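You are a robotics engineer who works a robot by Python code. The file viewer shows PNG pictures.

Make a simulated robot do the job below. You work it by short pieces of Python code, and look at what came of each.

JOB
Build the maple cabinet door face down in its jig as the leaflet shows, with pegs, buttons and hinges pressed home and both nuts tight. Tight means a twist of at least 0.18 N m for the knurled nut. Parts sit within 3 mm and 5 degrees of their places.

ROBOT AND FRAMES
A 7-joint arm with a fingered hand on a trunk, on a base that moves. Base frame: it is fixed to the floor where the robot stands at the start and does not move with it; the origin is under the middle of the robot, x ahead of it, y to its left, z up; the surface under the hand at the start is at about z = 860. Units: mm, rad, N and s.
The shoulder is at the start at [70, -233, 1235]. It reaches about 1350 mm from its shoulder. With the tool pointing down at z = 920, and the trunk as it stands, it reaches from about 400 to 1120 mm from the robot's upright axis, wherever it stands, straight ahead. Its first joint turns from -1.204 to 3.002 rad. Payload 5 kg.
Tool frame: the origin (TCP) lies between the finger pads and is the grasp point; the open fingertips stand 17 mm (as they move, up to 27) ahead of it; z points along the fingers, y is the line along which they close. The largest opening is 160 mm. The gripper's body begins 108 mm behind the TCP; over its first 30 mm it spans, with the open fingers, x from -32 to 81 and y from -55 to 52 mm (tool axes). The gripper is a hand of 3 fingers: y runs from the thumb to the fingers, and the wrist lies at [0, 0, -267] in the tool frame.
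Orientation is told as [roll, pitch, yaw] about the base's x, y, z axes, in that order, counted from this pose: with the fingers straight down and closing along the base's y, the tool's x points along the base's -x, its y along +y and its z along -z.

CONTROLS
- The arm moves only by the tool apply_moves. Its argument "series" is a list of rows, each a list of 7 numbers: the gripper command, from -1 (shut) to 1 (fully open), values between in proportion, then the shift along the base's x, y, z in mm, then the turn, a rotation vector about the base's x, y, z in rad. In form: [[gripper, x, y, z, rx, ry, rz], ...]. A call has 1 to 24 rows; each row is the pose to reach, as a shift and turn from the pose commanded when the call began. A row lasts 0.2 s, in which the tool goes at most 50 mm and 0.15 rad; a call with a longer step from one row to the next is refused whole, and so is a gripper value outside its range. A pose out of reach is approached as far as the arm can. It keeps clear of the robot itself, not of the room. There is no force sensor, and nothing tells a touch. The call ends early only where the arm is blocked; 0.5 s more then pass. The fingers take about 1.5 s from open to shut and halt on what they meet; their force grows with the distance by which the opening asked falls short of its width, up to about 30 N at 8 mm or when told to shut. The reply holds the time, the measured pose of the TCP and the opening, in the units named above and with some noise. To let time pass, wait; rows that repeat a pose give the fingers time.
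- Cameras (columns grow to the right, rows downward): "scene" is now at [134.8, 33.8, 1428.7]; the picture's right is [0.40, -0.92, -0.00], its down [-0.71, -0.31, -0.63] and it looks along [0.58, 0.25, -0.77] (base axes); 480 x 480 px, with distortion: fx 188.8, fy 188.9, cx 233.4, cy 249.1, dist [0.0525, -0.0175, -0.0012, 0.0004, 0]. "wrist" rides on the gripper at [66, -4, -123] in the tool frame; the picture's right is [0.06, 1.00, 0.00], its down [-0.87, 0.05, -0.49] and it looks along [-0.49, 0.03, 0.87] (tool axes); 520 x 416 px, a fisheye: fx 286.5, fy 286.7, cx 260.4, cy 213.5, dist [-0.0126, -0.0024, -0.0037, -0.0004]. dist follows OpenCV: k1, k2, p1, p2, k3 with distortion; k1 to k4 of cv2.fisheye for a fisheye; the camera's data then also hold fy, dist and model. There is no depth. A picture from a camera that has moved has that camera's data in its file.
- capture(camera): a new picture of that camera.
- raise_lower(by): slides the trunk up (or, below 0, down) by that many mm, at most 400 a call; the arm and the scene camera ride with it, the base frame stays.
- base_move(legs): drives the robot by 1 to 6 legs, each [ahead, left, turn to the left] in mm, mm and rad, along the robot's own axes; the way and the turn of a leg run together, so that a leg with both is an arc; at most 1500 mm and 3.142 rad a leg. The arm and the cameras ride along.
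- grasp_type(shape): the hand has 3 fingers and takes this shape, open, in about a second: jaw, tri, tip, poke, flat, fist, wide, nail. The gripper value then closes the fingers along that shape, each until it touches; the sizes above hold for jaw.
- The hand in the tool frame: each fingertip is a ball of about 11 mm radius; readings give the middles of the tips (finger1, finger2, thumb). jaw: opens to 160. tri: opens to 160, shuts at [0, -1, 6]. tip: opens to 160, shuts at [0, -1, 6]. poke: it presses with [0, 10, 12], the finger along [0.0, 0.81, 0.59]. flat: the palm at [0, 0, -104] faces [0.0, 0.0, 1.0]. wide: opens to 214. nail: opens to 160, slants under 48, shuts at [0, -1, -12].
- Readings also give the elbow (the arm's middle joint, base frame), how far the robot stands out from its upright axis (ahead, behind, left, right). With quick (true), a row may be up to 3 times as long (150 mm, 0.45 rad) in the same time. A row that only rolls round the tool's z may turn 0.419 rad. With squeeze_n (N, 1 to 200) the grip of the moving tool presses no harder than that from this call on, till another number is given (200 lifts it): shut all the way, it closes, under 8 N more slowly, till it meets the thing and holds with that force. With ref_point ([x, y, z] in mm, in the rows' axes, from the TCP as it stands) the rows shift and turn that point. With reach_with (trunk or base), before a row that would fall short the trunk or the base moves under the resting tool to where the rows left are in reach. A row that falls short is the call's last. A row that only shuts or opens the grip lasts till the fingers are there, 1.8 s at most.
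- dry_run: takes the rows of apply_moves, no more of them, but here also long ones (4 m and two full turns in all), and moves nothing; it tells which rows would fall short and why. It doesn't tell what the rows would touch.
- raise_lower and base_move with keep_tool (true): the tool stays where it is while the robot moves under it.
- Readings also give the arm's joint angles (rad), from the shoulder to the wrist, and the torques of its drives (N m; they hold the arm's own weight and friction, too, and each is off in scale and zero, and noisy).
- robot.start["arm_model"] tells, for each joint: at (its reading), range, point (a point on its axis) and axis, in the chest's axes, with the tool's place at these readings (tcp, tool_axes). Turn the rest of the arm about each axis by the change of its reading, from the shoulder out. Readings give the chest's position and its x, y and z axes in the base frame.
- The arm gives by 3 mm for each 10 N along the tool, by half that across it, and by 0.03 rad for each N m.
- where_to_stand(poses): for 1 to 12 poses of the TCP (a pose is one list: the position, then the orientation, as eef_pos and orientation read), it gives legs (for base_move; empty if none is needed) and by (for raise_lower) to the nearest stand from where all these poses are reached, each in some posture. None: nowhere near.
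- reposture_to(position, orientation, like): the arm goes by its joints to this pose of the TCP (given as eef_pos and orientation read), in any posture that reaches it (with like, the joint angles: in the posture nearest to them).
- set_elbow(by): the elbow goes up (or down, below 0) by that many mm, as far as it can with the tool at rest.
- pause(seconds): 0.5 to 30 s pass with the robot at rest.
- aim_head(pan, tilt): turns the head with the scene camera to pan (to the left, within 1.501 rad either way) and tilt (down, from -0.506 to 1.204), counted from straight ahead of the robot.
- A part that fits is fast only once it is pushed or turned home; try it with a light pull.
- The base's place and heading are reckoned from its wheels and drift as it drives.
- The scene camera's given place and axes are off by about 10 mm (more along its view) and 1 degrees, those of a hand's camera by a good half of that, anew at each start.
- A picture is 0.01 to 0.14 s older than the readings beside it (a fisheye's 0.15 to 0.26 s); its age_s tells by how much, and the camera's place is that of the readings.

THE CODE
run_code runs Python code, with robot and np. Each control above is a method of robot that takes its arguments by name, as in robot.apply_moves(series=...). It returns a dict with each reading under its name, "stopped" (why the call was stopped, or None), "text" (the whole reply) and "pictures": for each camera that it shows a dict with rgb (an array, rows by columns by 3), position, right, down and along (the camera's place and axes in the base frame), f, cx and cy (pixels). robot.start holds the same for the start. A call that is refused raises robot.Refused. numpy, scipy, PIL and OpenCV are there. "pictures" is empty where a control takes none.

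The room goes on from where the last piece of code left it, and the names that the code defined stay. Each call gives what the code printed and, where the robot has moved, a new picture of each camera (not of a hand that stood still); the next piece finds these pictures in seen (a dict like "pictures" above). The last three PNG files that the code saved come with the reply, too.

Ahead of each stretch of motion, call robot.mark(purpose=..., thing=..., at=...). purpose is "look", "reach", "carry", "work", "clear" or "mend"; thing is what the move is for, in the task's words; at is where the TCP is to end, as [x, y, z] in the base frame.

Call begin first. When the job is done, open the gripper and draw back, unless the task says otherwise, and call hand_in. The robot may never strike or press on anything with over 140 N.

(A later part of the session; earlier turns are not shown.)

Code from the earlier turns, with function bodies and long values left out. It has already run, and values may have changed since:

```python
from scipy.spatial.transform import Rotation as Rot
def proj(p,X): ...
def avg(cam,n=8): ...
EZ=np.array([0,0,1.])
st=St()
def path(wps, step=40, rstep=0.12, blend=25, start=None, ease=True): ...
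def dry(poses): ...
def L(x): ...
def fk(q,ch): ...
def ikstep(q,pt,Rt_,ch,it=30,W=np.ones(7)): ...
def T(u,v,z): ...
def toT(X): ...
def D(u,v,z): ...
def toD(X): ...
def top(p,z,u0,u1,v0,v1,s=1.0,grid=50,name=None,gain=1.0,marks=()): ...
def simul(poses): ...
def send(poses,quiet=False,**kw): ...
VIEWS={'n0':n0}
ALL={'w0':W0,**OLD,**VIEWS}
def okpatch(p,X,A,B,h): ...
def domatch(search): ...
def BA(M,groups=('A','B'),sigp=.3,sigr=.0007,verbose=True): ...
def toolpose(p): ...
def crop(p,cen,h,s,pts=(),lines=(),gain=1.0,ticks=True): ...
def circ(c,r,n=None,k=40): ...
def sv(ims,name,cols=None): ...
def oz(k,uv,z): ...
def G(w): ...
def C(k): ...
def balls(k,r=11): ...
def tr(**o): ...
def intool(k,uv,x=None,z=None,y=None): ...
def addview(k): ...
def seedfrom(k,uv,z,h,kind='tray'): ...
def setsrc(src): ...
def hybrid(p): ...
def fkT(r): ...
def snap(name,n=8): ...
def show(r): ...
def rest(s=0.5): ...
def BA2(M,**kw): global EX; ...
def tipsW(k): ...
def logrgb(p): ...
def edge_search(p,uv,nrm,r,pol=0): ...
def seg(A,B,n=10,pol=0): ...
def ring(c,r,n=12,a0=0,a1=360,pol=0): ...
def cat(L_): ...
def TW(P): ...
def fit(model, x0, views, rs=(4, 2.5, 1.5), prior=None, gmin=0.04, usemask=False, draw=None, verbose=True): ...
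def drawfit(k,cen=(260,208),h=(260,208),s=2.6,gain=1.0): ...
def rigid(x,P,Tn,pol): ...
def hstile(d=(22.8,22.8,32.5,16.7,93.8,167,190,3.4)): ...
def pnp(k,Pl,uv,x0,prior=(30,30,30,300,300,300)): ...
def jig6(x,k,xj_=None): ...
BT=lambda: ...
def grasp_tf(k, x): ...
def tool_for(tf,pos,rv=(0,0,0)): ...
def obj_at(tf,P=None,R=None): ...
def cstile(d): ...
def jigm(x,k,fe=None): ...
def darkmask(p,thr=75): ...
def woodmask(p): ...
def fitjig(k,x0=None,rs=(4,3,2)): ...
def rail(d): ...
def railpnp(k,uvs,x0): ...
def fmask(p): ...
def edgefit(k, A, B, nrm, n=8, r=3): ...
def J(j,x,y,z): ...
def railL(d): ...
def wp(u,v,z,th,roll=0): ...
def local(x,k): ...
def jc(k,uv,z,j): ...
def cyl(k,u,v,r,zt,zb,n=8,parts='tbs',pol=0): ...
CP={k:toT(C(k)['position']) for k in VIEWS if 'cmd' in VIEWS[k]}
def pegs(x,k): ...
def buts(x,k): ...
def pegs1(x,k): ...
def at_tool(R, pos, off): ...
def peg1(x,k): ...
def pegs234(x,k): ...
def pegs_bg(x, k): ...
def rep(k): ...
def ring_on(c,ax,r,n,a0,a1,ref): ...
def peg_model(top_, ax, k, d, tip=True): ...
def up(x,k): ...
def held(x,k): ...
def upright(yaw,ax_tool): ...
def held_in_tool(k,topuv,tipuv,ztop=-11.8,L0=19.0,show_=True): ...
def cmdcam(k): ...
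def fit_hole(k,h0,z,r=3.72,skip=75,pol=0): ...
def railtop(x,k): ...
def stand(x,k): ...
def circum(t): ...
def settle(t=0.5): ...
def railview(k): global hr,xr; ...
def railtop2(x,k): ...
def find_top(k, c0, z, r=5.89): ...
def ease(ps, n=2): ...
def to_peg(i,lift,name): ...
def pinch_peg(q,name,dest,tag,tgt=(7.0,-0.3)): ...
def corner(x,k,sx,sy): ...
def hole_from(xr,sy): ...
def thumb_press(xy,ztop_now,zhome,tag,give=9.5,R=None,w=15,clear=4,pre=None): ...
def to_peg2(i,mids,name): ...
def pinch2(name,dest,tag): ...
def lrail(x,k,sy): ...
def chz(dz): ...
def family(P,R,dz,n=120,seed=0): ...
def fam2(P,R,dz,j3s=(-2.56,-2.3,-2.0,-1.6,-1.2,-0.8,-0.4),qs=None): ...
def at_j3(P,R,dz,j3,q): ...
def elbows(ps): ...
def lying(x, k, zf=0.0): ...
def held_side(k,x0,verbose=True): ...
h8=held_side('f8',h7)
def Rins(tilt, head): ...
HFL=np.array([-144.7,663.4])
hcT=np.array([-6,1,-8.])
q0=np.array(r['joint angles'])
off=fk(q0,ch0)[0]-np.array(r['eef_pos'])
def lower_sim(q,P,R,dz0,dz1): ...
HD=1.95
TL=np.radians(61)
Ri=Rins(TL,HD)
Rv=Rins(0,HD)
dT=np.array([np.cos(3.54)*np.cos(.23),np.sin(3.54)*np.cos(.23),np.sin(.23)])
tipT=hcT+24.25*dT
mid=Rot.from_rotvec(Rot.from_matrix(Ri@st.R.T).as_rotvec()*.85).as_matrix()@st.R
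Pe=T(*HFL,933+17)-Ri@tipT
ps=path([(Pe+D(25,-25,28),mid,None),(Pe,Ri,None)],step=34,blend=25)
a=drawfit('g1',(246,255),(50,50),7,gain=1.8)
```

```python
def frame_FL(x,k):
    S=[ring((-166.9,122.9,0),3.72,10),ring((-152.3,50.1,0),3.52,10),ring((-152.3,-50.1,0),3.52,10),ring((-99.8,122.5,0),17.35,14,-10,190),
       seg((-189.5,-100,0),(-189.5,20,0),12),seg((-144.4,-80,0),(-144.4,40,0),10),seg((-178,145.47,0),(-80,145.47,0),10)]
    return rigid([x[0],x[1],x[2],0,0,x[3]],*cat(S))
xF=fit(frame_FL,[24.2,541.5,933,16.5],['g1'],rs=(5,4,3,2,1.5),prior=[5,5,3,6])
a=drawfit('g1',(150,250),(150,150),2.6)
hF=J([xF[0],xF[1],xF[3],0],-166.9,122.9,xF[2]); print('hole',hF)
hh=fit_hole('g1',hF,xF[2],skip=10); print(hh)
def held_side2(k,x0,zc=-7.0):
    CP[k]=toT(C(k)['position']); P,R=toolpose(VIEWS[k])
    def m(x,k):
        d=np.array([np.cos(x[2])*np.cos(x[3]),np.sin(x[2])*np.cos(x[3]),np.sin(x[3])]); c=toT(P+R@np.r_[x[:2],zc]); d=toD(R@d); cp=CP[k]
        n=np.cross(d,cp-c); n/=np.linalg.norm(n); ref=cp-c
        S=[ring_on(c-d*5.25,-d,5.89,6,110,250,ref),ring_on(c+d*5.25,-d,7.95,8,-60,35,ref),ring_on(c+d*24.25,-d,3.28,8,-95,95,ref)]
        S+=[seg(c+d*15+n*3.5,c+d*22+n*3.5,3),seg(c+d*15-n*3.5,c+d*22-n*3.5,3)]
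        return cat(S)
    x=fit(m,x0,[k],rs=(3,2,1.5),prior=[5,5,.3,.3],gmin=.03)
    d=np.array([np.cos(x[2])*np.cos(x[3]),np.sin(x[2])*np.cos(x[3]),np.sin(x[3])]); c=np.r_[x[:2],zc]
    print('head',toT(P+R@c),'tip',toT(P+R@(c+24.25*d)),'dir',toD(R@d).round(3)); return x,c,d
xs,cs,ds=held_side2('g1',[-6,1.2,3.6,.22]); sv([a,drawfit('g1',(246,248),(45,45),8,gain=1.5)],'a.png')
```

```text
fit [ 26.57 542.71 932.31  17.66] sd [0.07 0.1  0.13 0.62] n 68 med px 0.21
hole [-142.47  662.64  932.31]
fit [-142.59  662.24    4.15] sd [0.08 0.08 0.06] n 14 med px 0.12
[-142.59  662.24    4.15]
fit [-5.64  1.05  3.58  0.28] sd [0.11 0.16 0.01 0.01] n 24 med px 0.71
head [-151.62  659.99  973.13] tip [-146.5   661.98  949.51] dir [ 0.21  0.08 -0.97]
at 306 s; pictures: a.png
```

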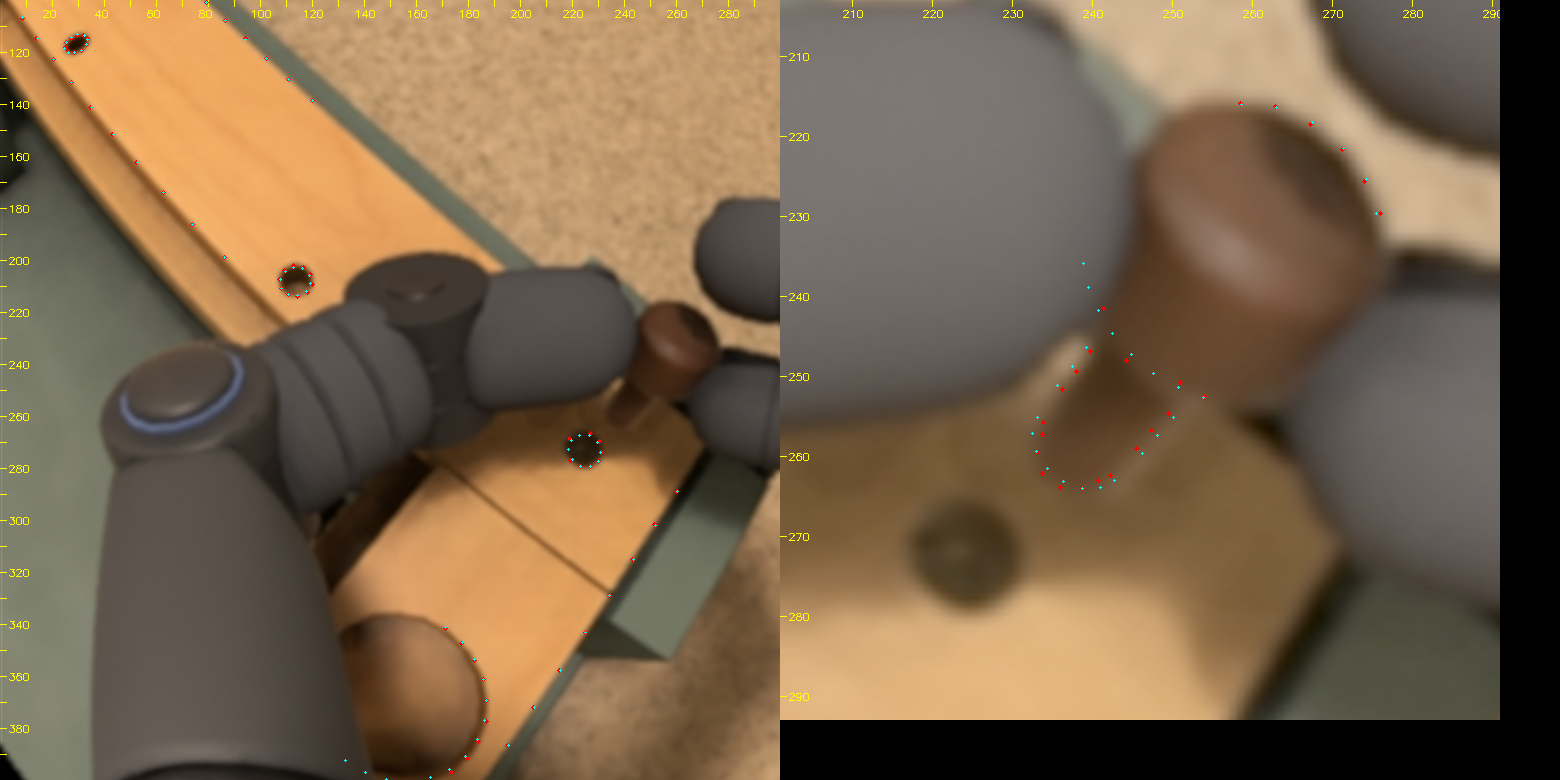

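```python
P0=st.p.copy(); dl=D(3.4,0.1,-14.7)
send([(P0+D(2.5,0.1,-7),Ri,st.g),(P0+dl,Ri,st.g)],quiet=True); show(settle()); p=snap('g2')
xF2=fit(frame_FL,xF,['g2'],rs=(4,3,2,1.5),prior=[5,5,3,6])
hF=J([xF2[0],xF2[1],xF2[3],0],-166.9,122.9,xF2[2]); print('hole',hF)
xs,cs,ds=held_side2('g2',xs); sv([crop(C('g2'),(240,255),(30,30),12,gain=1.8,lines=[TW(ring(hF,3.72,25,0,375)[0])]),drawfit('g2',(246,248),(45,45),8,gain=1.5)],'a.png')
```

```text
t 307.7 cmd [-155.08  654.22  959.12] read-cmd [-2.8 -0.6  0.8] fk-cmd [  -4.6   -4.8 -355.4] rot [4. 4. 2.] w 7.8 elb 308.0 q [ 1.24  0.23 -1.57  1.25 -1.1   0.75  1.45] tq [56.94, -0.95, 19.74, 5.45, 0.81, 1.64, 0.23]
g2 cam-cmd [-3.35 -1.22  0.46] read-cmd [-2.84 -0.6   0.78] fk-cmd [  -4.56   -4.85 -355.38] tips [[14.7, 12.7, -11.2], [-14.6, 13.9, -11.5], [-0.3, -17.2, -13.1]] w 7.8
fit [ 25.57 543.1  932.79  15.43] sd [0.06 0.09 0.1  0.58] n 66 med px 0.17
hole [-143.21  663.41  932.79]
fit [-5.59  0.89  3.53  0.23] sd [0.1  0.11 0.01 0.02] n 19 med px 0.19
head [-148.15  659.93  958.42] tip [-142.27  663.34  935.14] dir [ 0.24  0.14 -0.96]
at 308 s; pictures: scene, wrist, a.png
```

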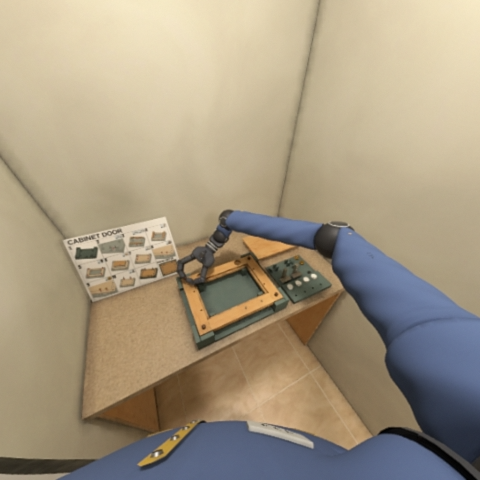

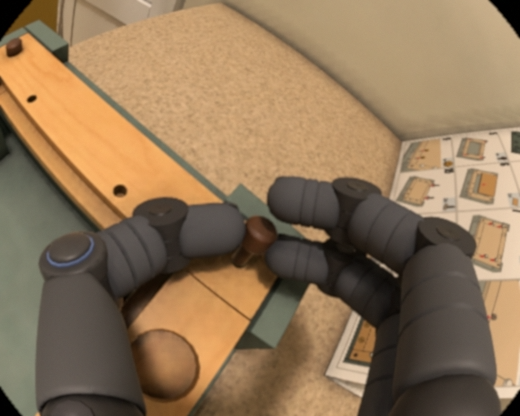

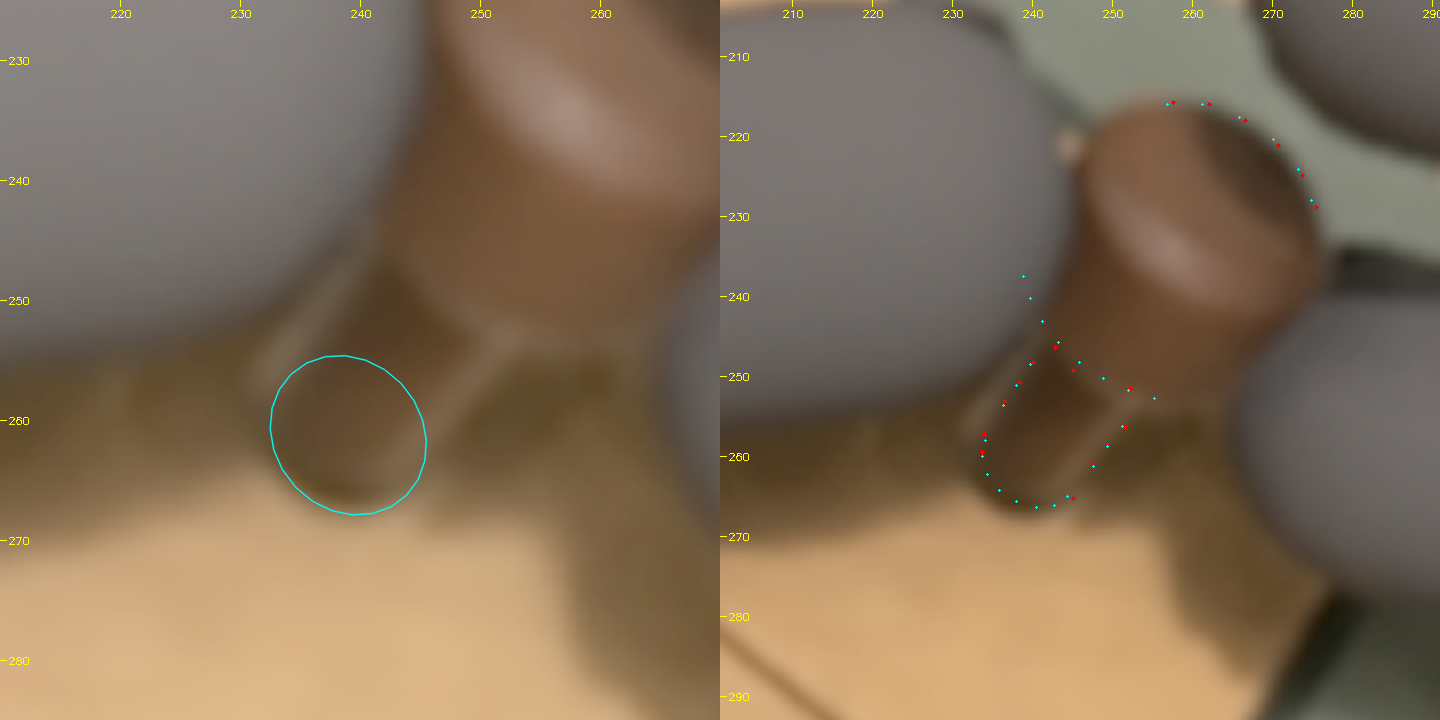

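```python
P0=st.p.copy()
robot.mark(purpose='work',thing='fourth peg',at=L(P0+D(4.9,3.3,-13)))
send([(P0+D(-.7,-.1,-2.6),Ri,st.g),(P0+D(0,.3,-5.6),Ri,st.g)],quiet=True); show(settle()); p=snap('g3')
xF3=fit(frame_FL,xF2,['g3'],rs=(4,3,2,1.5),prior=[5,5,3,6])
hF=J([xF3[0],xF3[1],xF3[3],0],-166.9,122.9,xF3[2]); print('hole',hF)
sv([crop(C(k),(250,245),(35,35),10,gain=2.0,lines=[TW(ring(hF,3.72,25,0,375)[0])] if k=='g3' else []) for k in ('g2','g3')],'a.png')
```

```text
t 309.0 cmd [-155.08  654.52  953.52] read-cmd [-2.9 -0.   1. ] fk-cmd [  -4.2   -4.7 -356.4] rot [4. 4. 3.] w 7.5 elb 305.0 q [ 1.24  0.23 -1.58  1.24 -1.1   0.75  1.44] tq [56.35, -0.97, 19.84, 4.94, 0.82, 1.73, 0.21]
g3 cam-cmd [-3.53 -1.43  0.02] read-cmd [-2.95 -0.01  0.98] fk-cmd [  -4.24   -4.71 -356.45] tips [[15.4, 14.5, -11.2], [-15.2, 14.7, -11.2], [0.3, -15.4, -12.8]] w 7.5
fit [ 25.46 542.93 933.21  17.58] sd [0.07 0.1  0.1  0.69] n 67 med px 0.24
hole [-143.57  662.88  933.21]
at 309 s; pictures: scene, wrist, a.png
```

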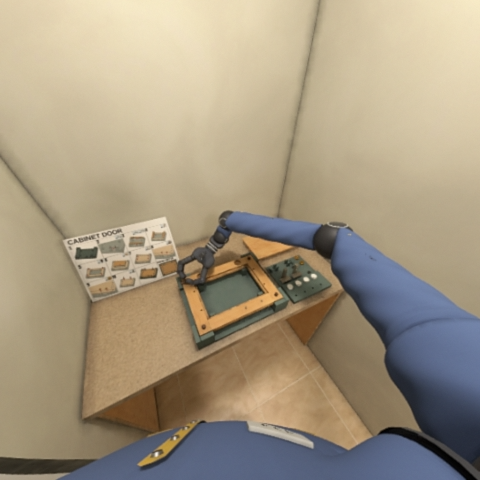

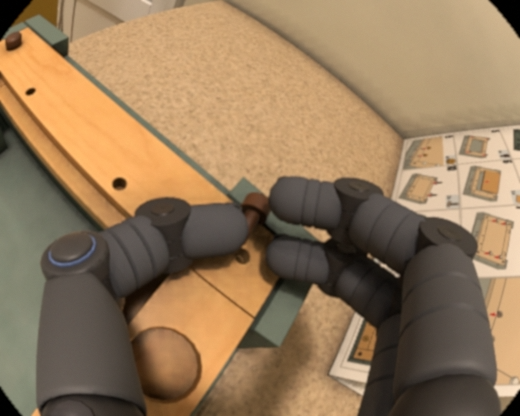

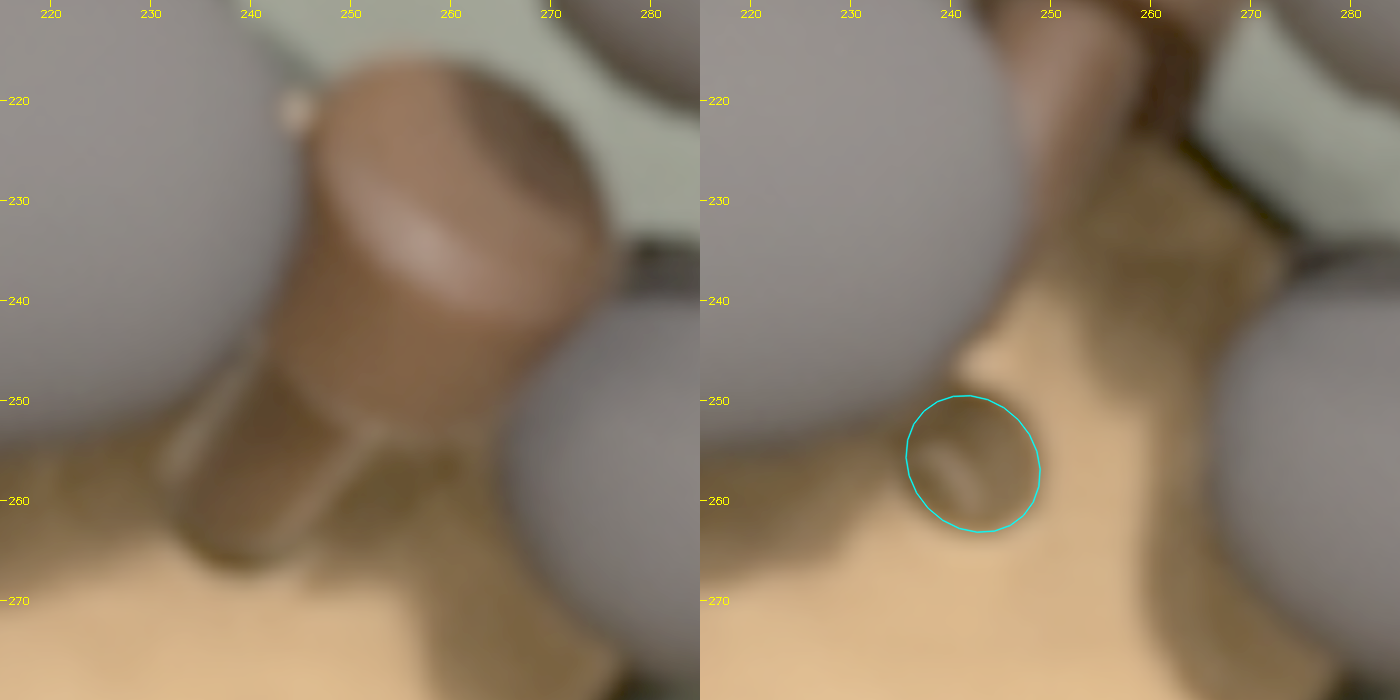

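```python
p=snap('g4'); CP['g4']=toT(C('g4')['position']); print(CP['g4'])
ALL['hi2']=avg('scene',16)
sv([crop(C('g4'),(250,220),(45,45),8,gain=1.5),top(C('g4'),940,-200,-120,625,705,s=9,grid=10,gain=1.5)],'a.png')
print(tipsW('g4'))
```

```text
g4 cam-cmd [-3.53 -1.43  0.02] read-cmd [-2.95 -0.01  0.98] fk-cmd [  -4.24   -4.71 -356.45] tips [[15.4, 14.5, -11.2], [-15.2, 14.7, -11.2], [0.3, -15.4, -12.8]] w 7.5
[ -73.85  648.66 1063.15]
[[-157.04  660.7   976.56]
 [-148.71  677.56  952.43]
 [-137.08  645.78  954.13]]
at 309 s; pictures: a.png
```

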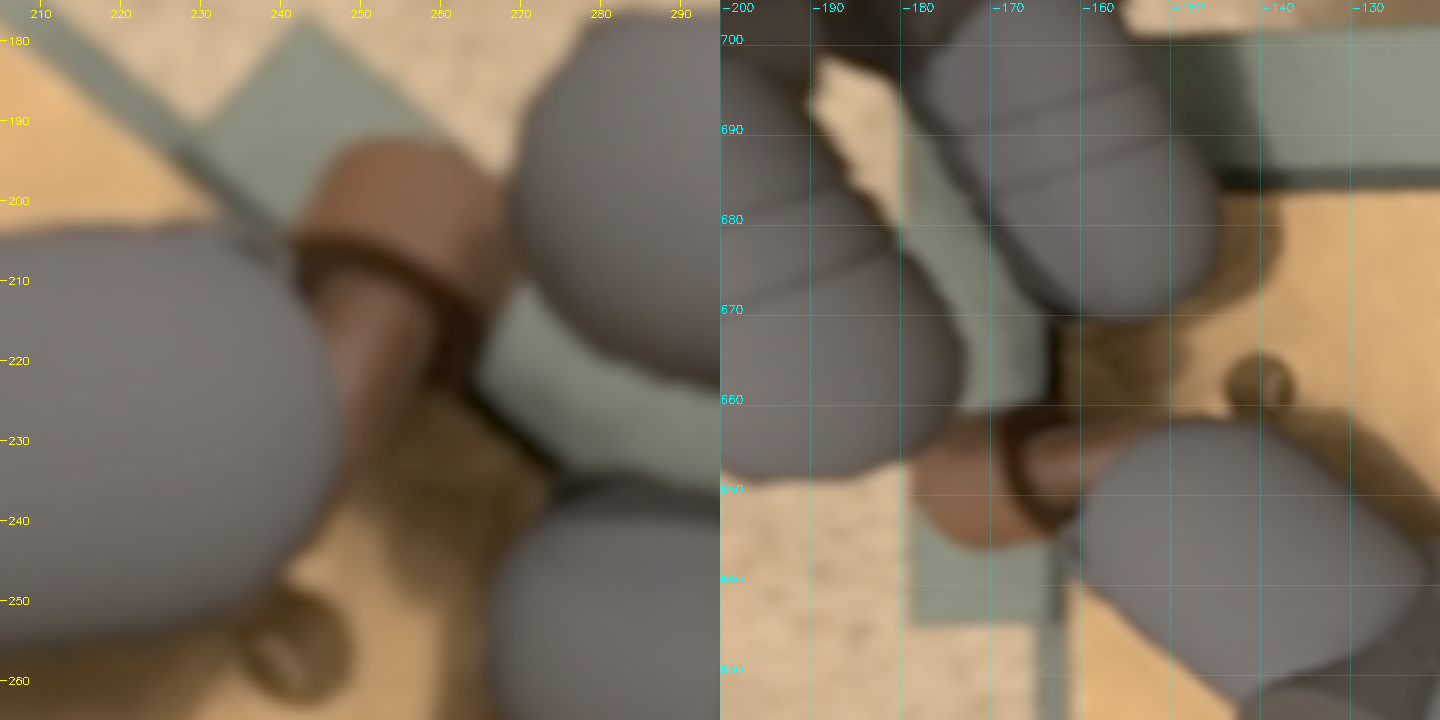

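```python
def lying2(x,k,z0=932.3,el=None,tip=False,parts='all'):
    # x: head centre u,v, heading of tip, elevation (down), head-centre height
    d=np.array([np.cos(x[2])*np.cos(x[3]),np.sin(x[2])*np.cos(x[3]),-np.sin(x[3])]); c=np.array([x[0],x[1],x[4]]); cp=CP[k]; ref=cp-c
    n=np.cross(d,cp-c); n/=np.linalg.norm(n)
    S=[ring_on(c+d*5.25,d,7.95,12,-80,80,ref),ring_on(c-d*2.95,d,7.95,8,-70,70,ref),seg(c-d*2+n*7.95,c+d*4.5+n*7.95,3),seg(c-d*2-n*7.95,c+d*4.5-n*7.95,3),seg(c+d*7+n*3.55,c+d*19+n*3.45,6),seg(c+d*7-n*3.55,c+d*19-n*3.45,6)]
    if tip: S.append(ring_on(c+d*24.25,d,3.28,6,100,260,ref))
    return cat(S)
xl=fit(lying2,[-172,652,.25,.17,941.0],['g4'],rs=(5,4,3,2,1.5),prior=[5,5,.3,.03,.3],gmin=.03)
a=drawfit('g4',(250,215),(35,35),10,gain=1.5)
b=top(C('g4'),932.3,-200,-120,625,705,s=9,grid=10,gain=1.5)
sv([a,b],'a.png')
print('leaflet corner',oz('g1',(313,378),859),oz('g4',(327,375),859),tr(g1=(313,378),g4=(327,375)), tr(g1=(393,147),g4=(405,136)))
```

```text
fit [-169.16  651.85    0.21    0.16  940.88] sd [0.35 0.12 0.01 0.02 0.33] n 27 med px 0.21
leaflet corner [-143.96  792.05  859.  ] [-143.62  791.01  859.  ] (array([-148.13,  800.63,  845.39]), array([-0. , -0.2,  0. ,  0.2])) (array([-385.98,  730.32,  940.59]), array([ 0.1,  0.1, -0.1, -0.1]))
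at 309 s; pictures: a.png
```

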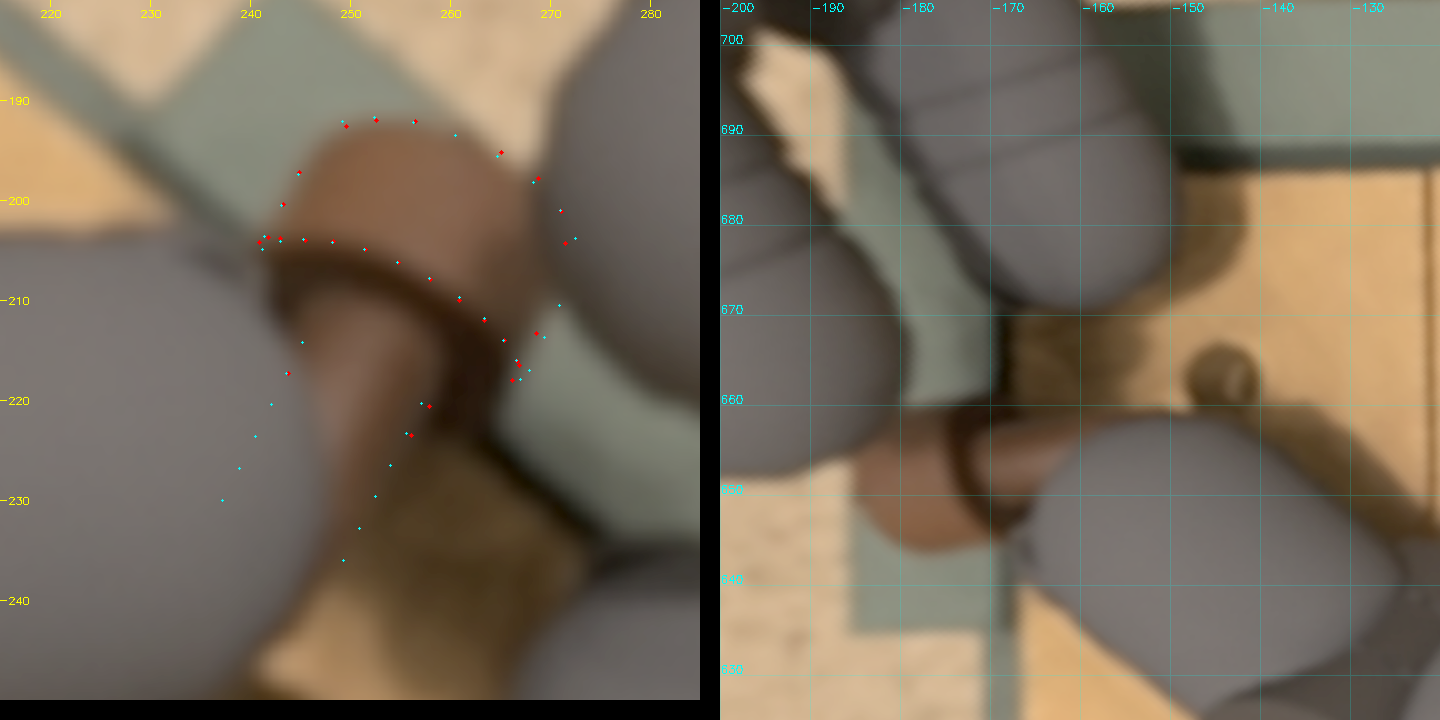

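```python
def Rins2(tilt,head,plv):
    plv=np.array(plv,float); plv/=np.linalg.norm(plv)
    e=np.cross(plv,[0,0,1.]); e/=np.linalg.norm(e); zt=np.cross(e,plv)
    dn=np.cos(tilt)*zt-np.sin(tilt)*e; fw=np.sin(tilt)*zt+np.cos(tilt)*e
    F=D(-np.sin(head),np.cos(head),0); A=np.stack([dn,fw,np.cross(dn,fw)],1); B=np.stack([-EZ,F,np.cross(-EZ,F)],1)
    return B@A.T
Rg=Rins2(np.radians(-8),np.pi/2+xl[2],(-0.41,0.912,-0.02))
pc=np.array([-7.4,-0.4,-12.3])   # middle of the pinch line in the tool frame
dl_=np.array([np.cos(xl[2]),np.sin(xl[2])]); sc=xl[:2]+1.15*dl_
err=np.array([-3.0,-1.0,0.2])
Pg=T(sc[0]-err[0],sc[1]-err[1],944.0)-Rg@pc
print(toT(Pg))
for t in ([15,14,-11.8],[-15,14.5,-11.5],[0,-17,-13.3],[15,20,-11.5],[-15,20,-11.5],[0,-22,-13.3]): print(t,(toT(Pg+Rg@np.array(t))+err).round(1))
P0=st.p.copy()
ps=[(P0+[0,0,8],Ri,st.g)]+path([(P0+[0,0,28],Rins(np.radians(50),HD),G(14)),(Pg+[0,0,42],Rins(np.radians(5),HD-.12),G(22)),(Pg+[0,0,22],Rg,G(22))],start=(P0+[0,0,8],Ri,st.g),step=30,rstep=.13,blend=10,ease=False)
print(len(ps)); dry(ps); print(simul(ps))
```

```text
[-169.47  649.18  930.91]
[15, 14, -11.8] [-194.3  650.6  940. ]
[-15, 14.5, -11.5] [-170.5  668.6  943.2]
[0, -17, -13.3] [-164.5  634.3  945.6]
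[15, 20, -11.5] [-197.7  655.5  939.2]
[-15, 20, -11.5] [-173.7  673.1  942.8]
[0, -22, -13.3] [-161.5  630.2  945.9]
11
every row is in reach
fingertips at the last pose, as now bent (base frame): [[545.0, 399.0, 961.0], [571.0, 383.0, 964.0], [541.0, 366.0, 967.0]]
(array([ 1.54, -0.11, -1.82,  1.5 , -1.45, -0.07,  2.13]), np.float64(322.90265119241377), np.float64(0.03807789936365965))
at 309 s; pictures: scene, wrist
```

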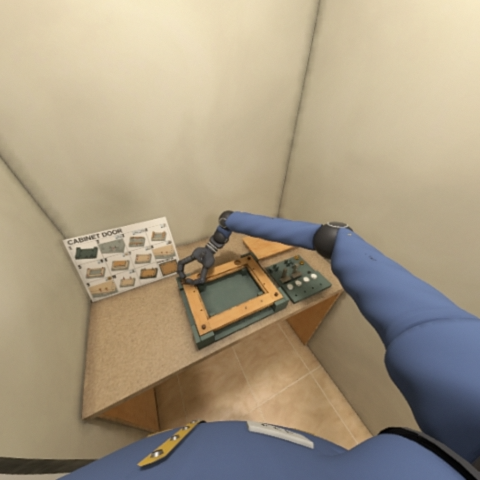

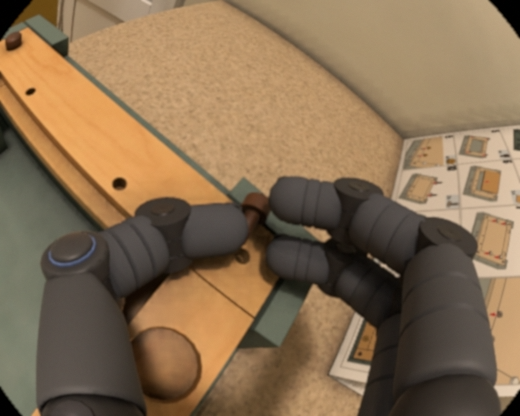

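```python
robot.mark(purpose='mend',thing='fourth peg',at=L(Pg))
send(ps,quiet=True,squeeze_n=200); show(settle()); p=snap('g5'); CP['g5']=toT(C('g5')['position'])
sv([crop(C('g5'),(260,208),(260,208),1.7,gain=1.3,pts=[T(*xl[:2],941)]),crop(C('g5'),proj(C('g5'),T(-162,653,940)),(45,45),7.8,gain=1.5)],'a.png')
```

```text
t 312.2 cmd [-169.47  649.18  952.91] read-cmd [-4.3  0.7 -0.7] fk-cmd [  -4.7   -5.2 -352.8] rot [-3.  5. -2.] w 21.2 elb 122.0 q [ 1.69 -0.15 -2.    1.54 -1.26  0.08  2.2 ] tq [51.23, 3.3, 17.74, -2.0, -0.45, 0.21, 0.15]
g5 cam-cmd [-4.02 -0.97 -0.72] read-cmd [-4.3   0.73 -0.71] fk-cmd [  -4.74   -5.24 -352.76] tips [[15.1, 22.2, -11.2], [-14.6, 22.3, -10.8], [0.0, -23.0, -12.0]] w 21.2
at 312 s; pictures: scene, wrist, a.png
```

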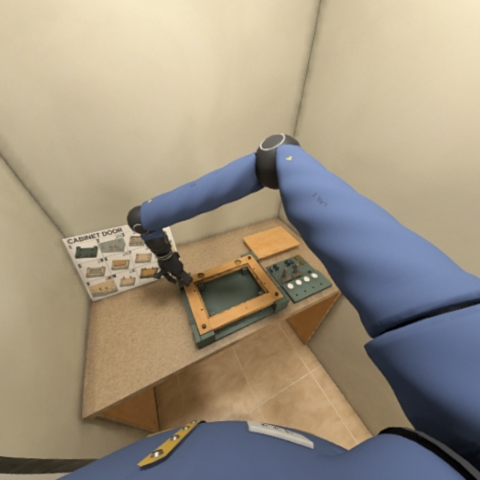

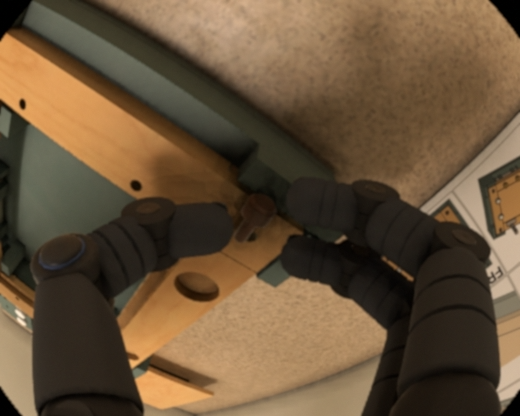

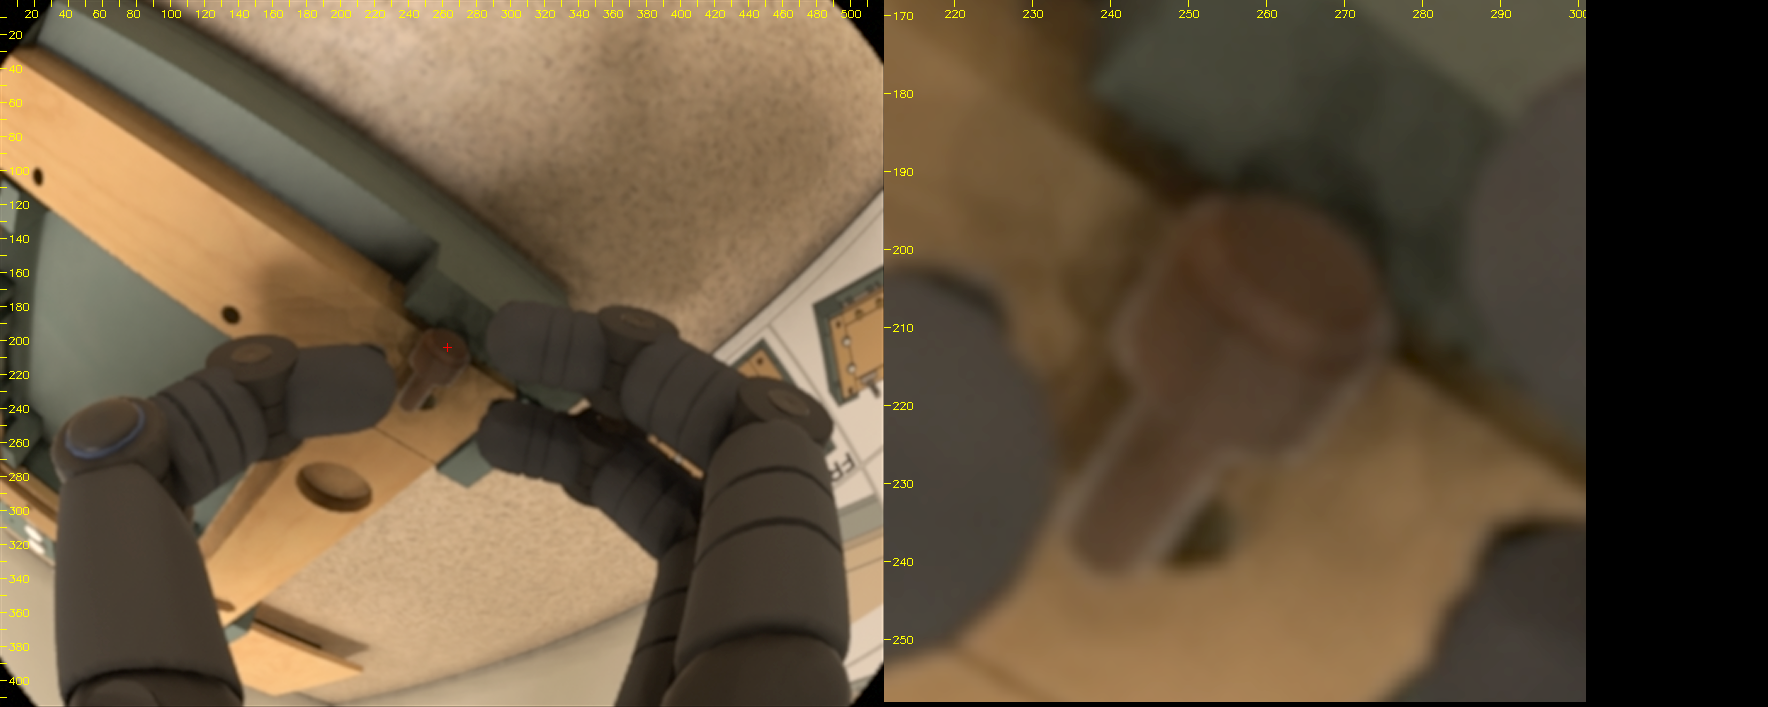

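```python
def frame_FL2(x,k):
    S=[ring((-152.3,50.1,0),3.52,10),ring((-152.3,-50.1,0),3.52,10),ring((-99.8,122.5,0),17.35,18),
       seg((-189.5,-100,0),(-189.5,70,0),12),seg((-144.4,-80,0),(-144.4,40,0),10),seg((-110,145.47,0),(60,145.47,0),12),seg((-144.4,118,0),(-144.4,142,0),0+3)]
    return rigid([x[0],x[1],x[2],0,0,x[3]],*cat(S[:-1]))
xG=fit(frame_FL2,[27,542,932.5,17],['g5'],rs=(6,4,3,2,1.5),prior=[5,5,3,3])
a=drawfit('g5',(160,230),(150,150),2.6,gain=1.3)
hG=J([xG[0],xG[1],xG[3],0],-166.9,122.9,xG[2]); print('hole',hG,'vs',hF)
def lying3(x,k):
    d=np.array([np.cos(x[2])*np.cos(x[3]),np.sin(x[2])*np.cos(x[3]),-np.sin(x[3])]); c=np.array([x[0],x[1],x[4]]); cp=CP[k]; ref=cp-c
    n=np.cross(d,cp-c); n/=np.linalg.norm(n)
    S=[ring_on(c-d*5.25,-d,5.89,8,110,250,ref),ring_on(c+d*5.25,-d,7.95,4,35,80,ref),ring_on(c+d*5.25,-d,7.95,4,-80,-35,ref),seg(c-d*2+n*7.95,c+d*4.5+n*7.95,3),seg(c-d*2-n*7.95,c+d*4.5-n*7.95,3),
       seg(c+d*13+n*3.5,c+d*22+n*3.4,5),seg(c+d*13-n*3.5,c+d*22-n*3.4,5),ring_on(c+d*24.25,-d,3.28,6,-80,80,ref)]
    return cat(S)
o=hG-hF
x5=fit(lying3,[xl[0]+o[0],xl[1]+o[1],xl[2],.21,xG[2]+8.85],['g5'],rs=(5,4,3,2,1.5),prior=[5,5,.3,.01,.1],gmin=.03)
sv([a,drawfit('g5',(255,218),(35,35),11,gain=1.7)],'a.png')
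print('rel to hole: now',x5[:2]-hG[:2],'before',xl[:2]-hF[:2])
```

```text
fit [ 27.4  542.78 933.42  16.75] sd [0.1  0.1  0.11 0.69] n 69 med px 0.22
hole [-141.53  662.87  933.42] vs [-143.57  662.88  933.21]
fit [-166.61  650.96    0.16    0.05  942.25] sd [0.13 0.09 0.01 0.01 0.1 ] n 37 med px 0.33
rel to hole: now [-25.07 -11.9 ] before [-25.59 -11.03]
at 312 s; pictures: a.png
```

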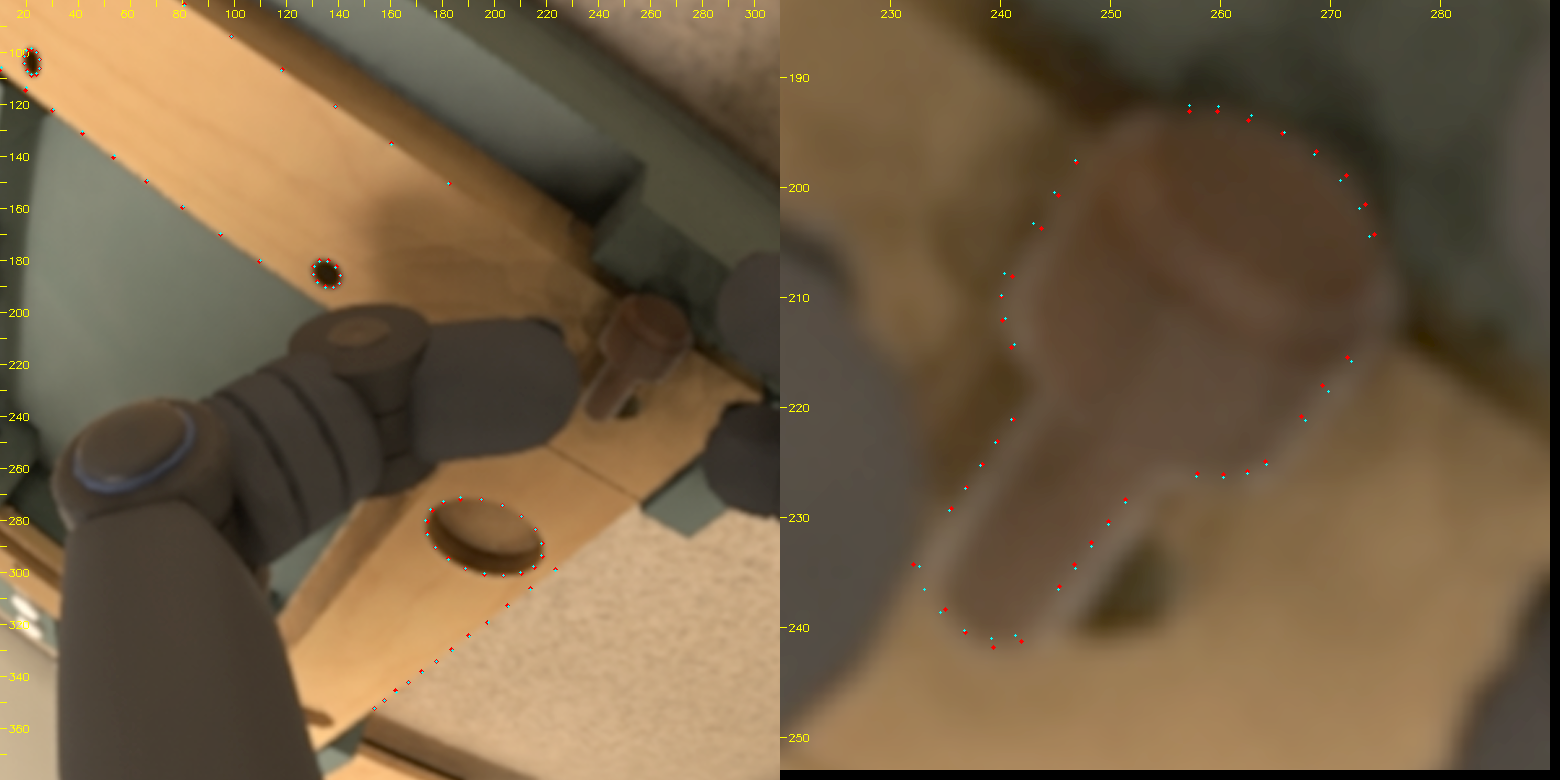

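```python
def both(x,k):
    xx=np.array(x[:5],float)
    if k=='g4': 
        xx[:2]-=o[:2]; xx[4]-=o[2]; return lying2(xx,k)
    d=np.array([np.cos(x[2])*np.cos(x[3]),np.sin(x[2])*np.cos(x[3]),-np.sin(x[3])]); c=np.array([x[0],x[1],x[4]]); cp=CP[k]; ref=cp-c
    n=np.cross(d,cp-c); n/=np.linalg.norm(n)
    S=[ring_on(c-d*5.25,-d,5.89,8,110,250,ref),ring_on(c+d*5.25,-d,7.95,4,35,80,ref),ring_on(c+d*5.25,-d,7.95,4,-80,-35,ref),seg(c-d*2+n*7.95,c+d*4.5+n*7.95,3),seg(c-d*2-n*7.95,c+d*4.5-n*7.95,3),
       seg(c+d*13+n*x[6],c+d*22+n*x[6],5),seg(c+d*13-n*x[6],c+d*22-n*x[6],5),ring_on(c+d*(5.25+x[5]),-d,x[6]-.2,6,-80,80,ref)]
    return cat(S)
xb=fit(both,[-166.8,651.3,.17,.05,941.5,19,3.5],['g4','g5'],rs=(3,2,1.5),prior=[5,5,.3,.3,2,3,.5],gmin=.03)
sv([drawfit('g4',(250,215),(35,35),10,gain=1.5),drawfit('g5',(255,218),(35,35),10,gain=1.7)],'a.png')
print(xb[4]-xG[2])
```

```text
fit [-166.2   651.34    0.22    0.12  941.54   19.76    4.26] sd [0.1  0.09 0.01 0.02 0.18 0.53 0.06] n 60 med px 0.29
8.112078575116243
at 312 s; pictures: a.png
```

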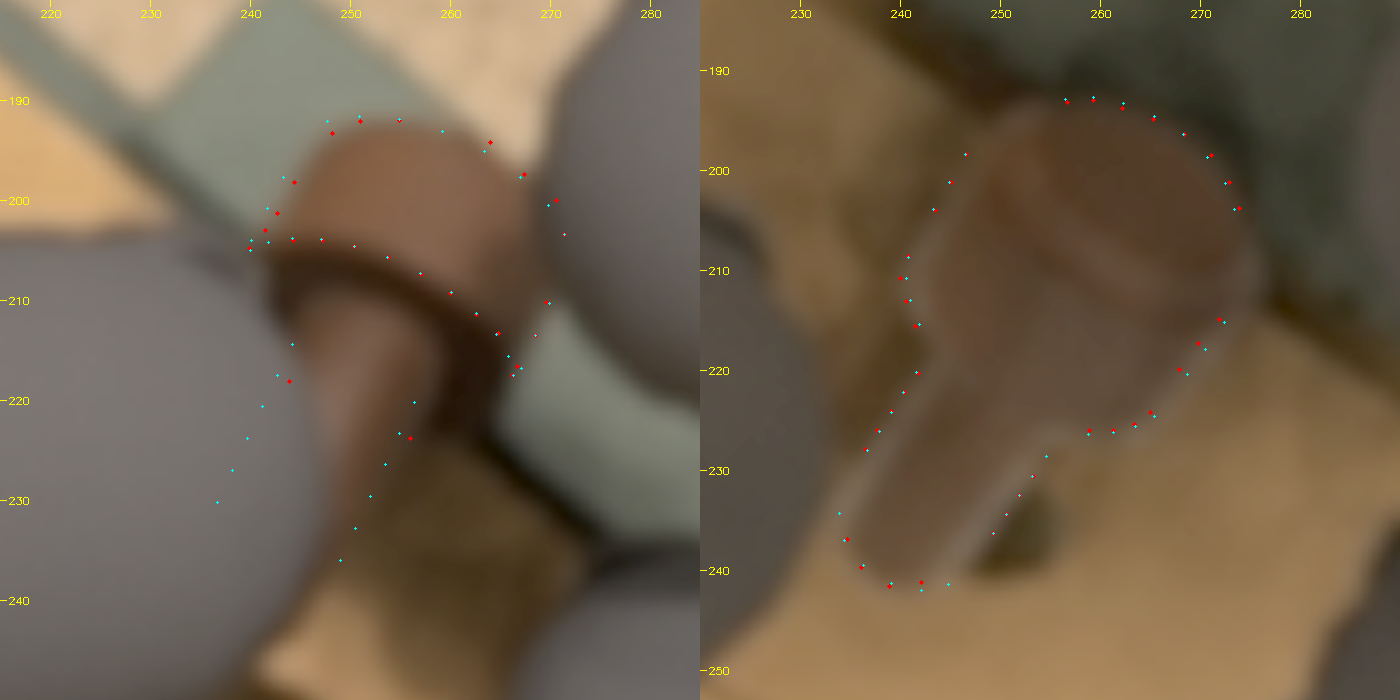

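```python
hdg=0.19; sc=np.array([-166.3,651.2])+1.15*np.array([np.cos(hdg),np.sin(hdg)])
err=np.array([-4.0,-1.0,-0.7])
Rg=Rins2(np.radians(-8),np.pi/2+hdg,(-0.41,0.912,-0.02))
Pg=T(sc[0]-err[0],sc[1]-err[1],944.2-err[2])-Rg@pc
print(toT(Pg))
P0=st.p.copy()
send([(Pg+[0,0,14],Rg,G(22)),(Pg+[0,0,5],Rg,G(22)),(Pg,Rg,G(22))],quiet=True); show(settle()); p=snap('g6'); CP['g6']=toT(C('g6')['position'])
xG6=fit(frame_FL2,xG,['g6'],rs=(6,4,3,2,1.5),prior=[5,5,3,3])
x6=fit(lying3,[-166.6,651,.16,.05,xG6[2]+8.85],['g6'],rs=(5,4,3,2,1.5),prior=[5,5,.3,.01,.1],gmin=.03)
P,R=toolpose(VIEWS['g6']); c=np.array([x6[0]+.3,x6[1]+.2,xG6[2]+8.3]); d=np.array([np.cos(hdg),np.sin(hdg),-.12])
print('side c tool',R.T@(T(*(c+1.15*d))-P),'dir',R.T@D(*d)); print(tipsW('g6')-[0,0,xG6[2]])
sv([crop(C('g6'),(260,228),(80,64),5.2,gain=1.8),drawfit('g6',(258,240),(42,42),8,gain=1.8)],'a.png')
```

```text
[-165.67  648.58  931.81]
t 314.1 cmd [-165.67  648.58  931.81] read-cmd [-3.6  1.3  1. ] fk-cmd [  -3.8   -4.9 -352.1] rot [-4.  7.  5.] w 21.5 elb 122.0 q [ 1.66 -0.15 -2.02  1.52 -1.24  0.07  2.2 ] tq [50.25, 3.68, 16.74, -1.76, -0.69, 0.01, 0.23]
g6 cam-cmd [-5.17 -0.2   1.07] read-cmd [-3.64  1.34  0.99] fk-cmd [  -3.78   -4.94 -352.07] tips [[15.4, 21.1, -11.4], [-14.6, 22.3, -10.8], [0.0, -23.0, -12.0]] w 21.5
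fit [ 27.73 541.84 931.92  16.44] sd [0.11 0.11 0.11 0.75] n 59 med px 0.22
fit [-166.48  650.39    0.16    0.04  940.71] sd [0.13 0.08 0.01 0.01 0.12] n 31 med px 0.28
side c tool [-2.7   0.84 -8.1 ] dir [-0.89 -0.4   0.25]
[[-191.74  656.86    7.92]
 [-168.09  675.18   10.56]
 [-154.08  629.77   13.5 ]]
at 314 s; pictures: scene, wrist, a.png
```

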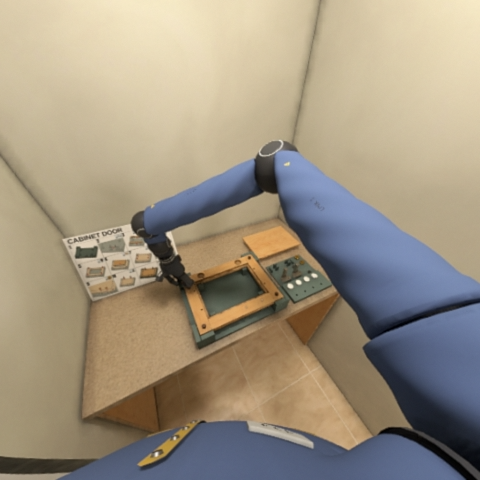

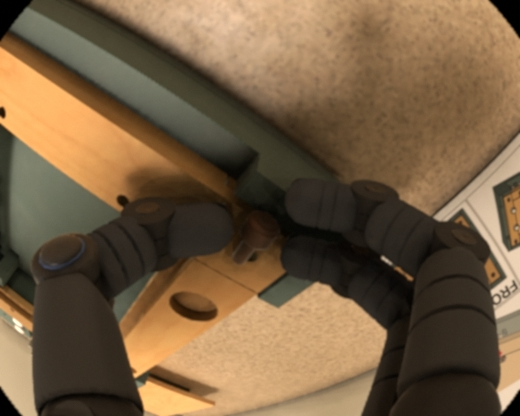

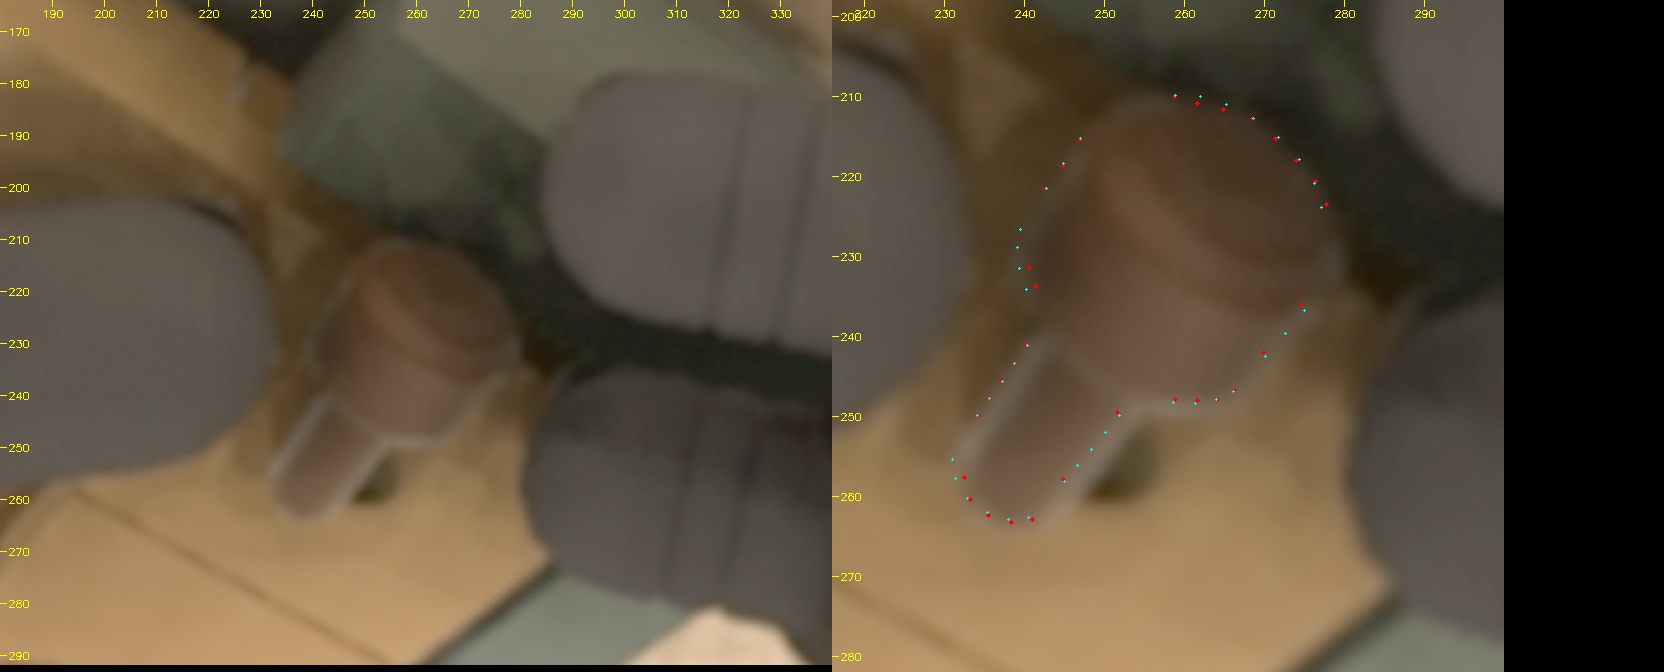

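```python
sh=Rg@np.array([4.3,1.0,0]); sh[2]=0
P0=st.p.copy()
send([(P0+sh*.6+[0,0,2.0],Rg,G(22)),(P0+sh+[0,0,-0.3],Rg,G(22))],quiet=True); show(settle()); p=snap('g7'); CP['g7']=toT(C('g7')['position'])
xG7=fit(frame_FL2,xG6,['g7'],rs=(6,4,3,2,1.5),prior=[5,5,3,3])
x7=fit(lying3,[-166.6,651,.16,.05,xG7[2]+8.85],['g7'],rs=(5,4,3,2,1.5),prior=[5,5,.3,.01,.1],gmin=.03)
P,R=toolpose(VIEWS['g7']); c=np.array([x7[0]+.3,x7[1]+.2,xG7[2]+8.3]); d=np.array([np.cos(hdg),np.sin(hdg),-.12])
print('side c tool',R.T@(T(*(c+1.15*d))-P),'dir',R.T@D(*d)); print(tipsW('g7')-[0,0,xG7[2]])
sv([crop(C('g7'),(260,228),(80,64),5.2,gain=1.8),drawfit('g7',(258,240),(42,42),8,gain=1.8)],'a.png')
```

```text
t 315.6 cmd [-169.72  646.94  931.51] read-cmd [-4.3  0.4  0.7] fk-cmd [  -4.8   -4.8 -351.9] rot [-4.  7.  5.] w 22.1 elb 119.0 q [ 1.66 -0.16 -2.02  1.52 -1.24  0.06  2.21] tq [51.75, 2.85, 18.12, -1.57, -0.48, 0.18, 0.23]
g7 cam-cmd [-3.67  0.04  1.41] read-cmd [-4.32  0.42  0.69] fk-cmd [  -4.83   -4.83 -351.91] tips [[15.3, 22.3, -11.4], [-14.6, 22.3, -10.8], [0.0, -23.0, -12.0]] w 22.1
fit [ 27.14 542.22 932.55  16.26] sd [0.11 0.11 0.11 0.77] n 57 med px 0.25
fit [-166.92  650.69    0.16    0.05  941.38] sd [0.11 0.08 0.01 0.01 0.1 ] n 30 med px 0.23
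side c tool [-6.85  0.29 -8.54] dir [-0.89 -0.4   0.25]
[[-196.4   656.25    6.9 ]
 [-172.14  673.54    9.63]
 [-158.14  628.12   12.56]]
at 316 s; pictures: scene, wrist, a.png
```

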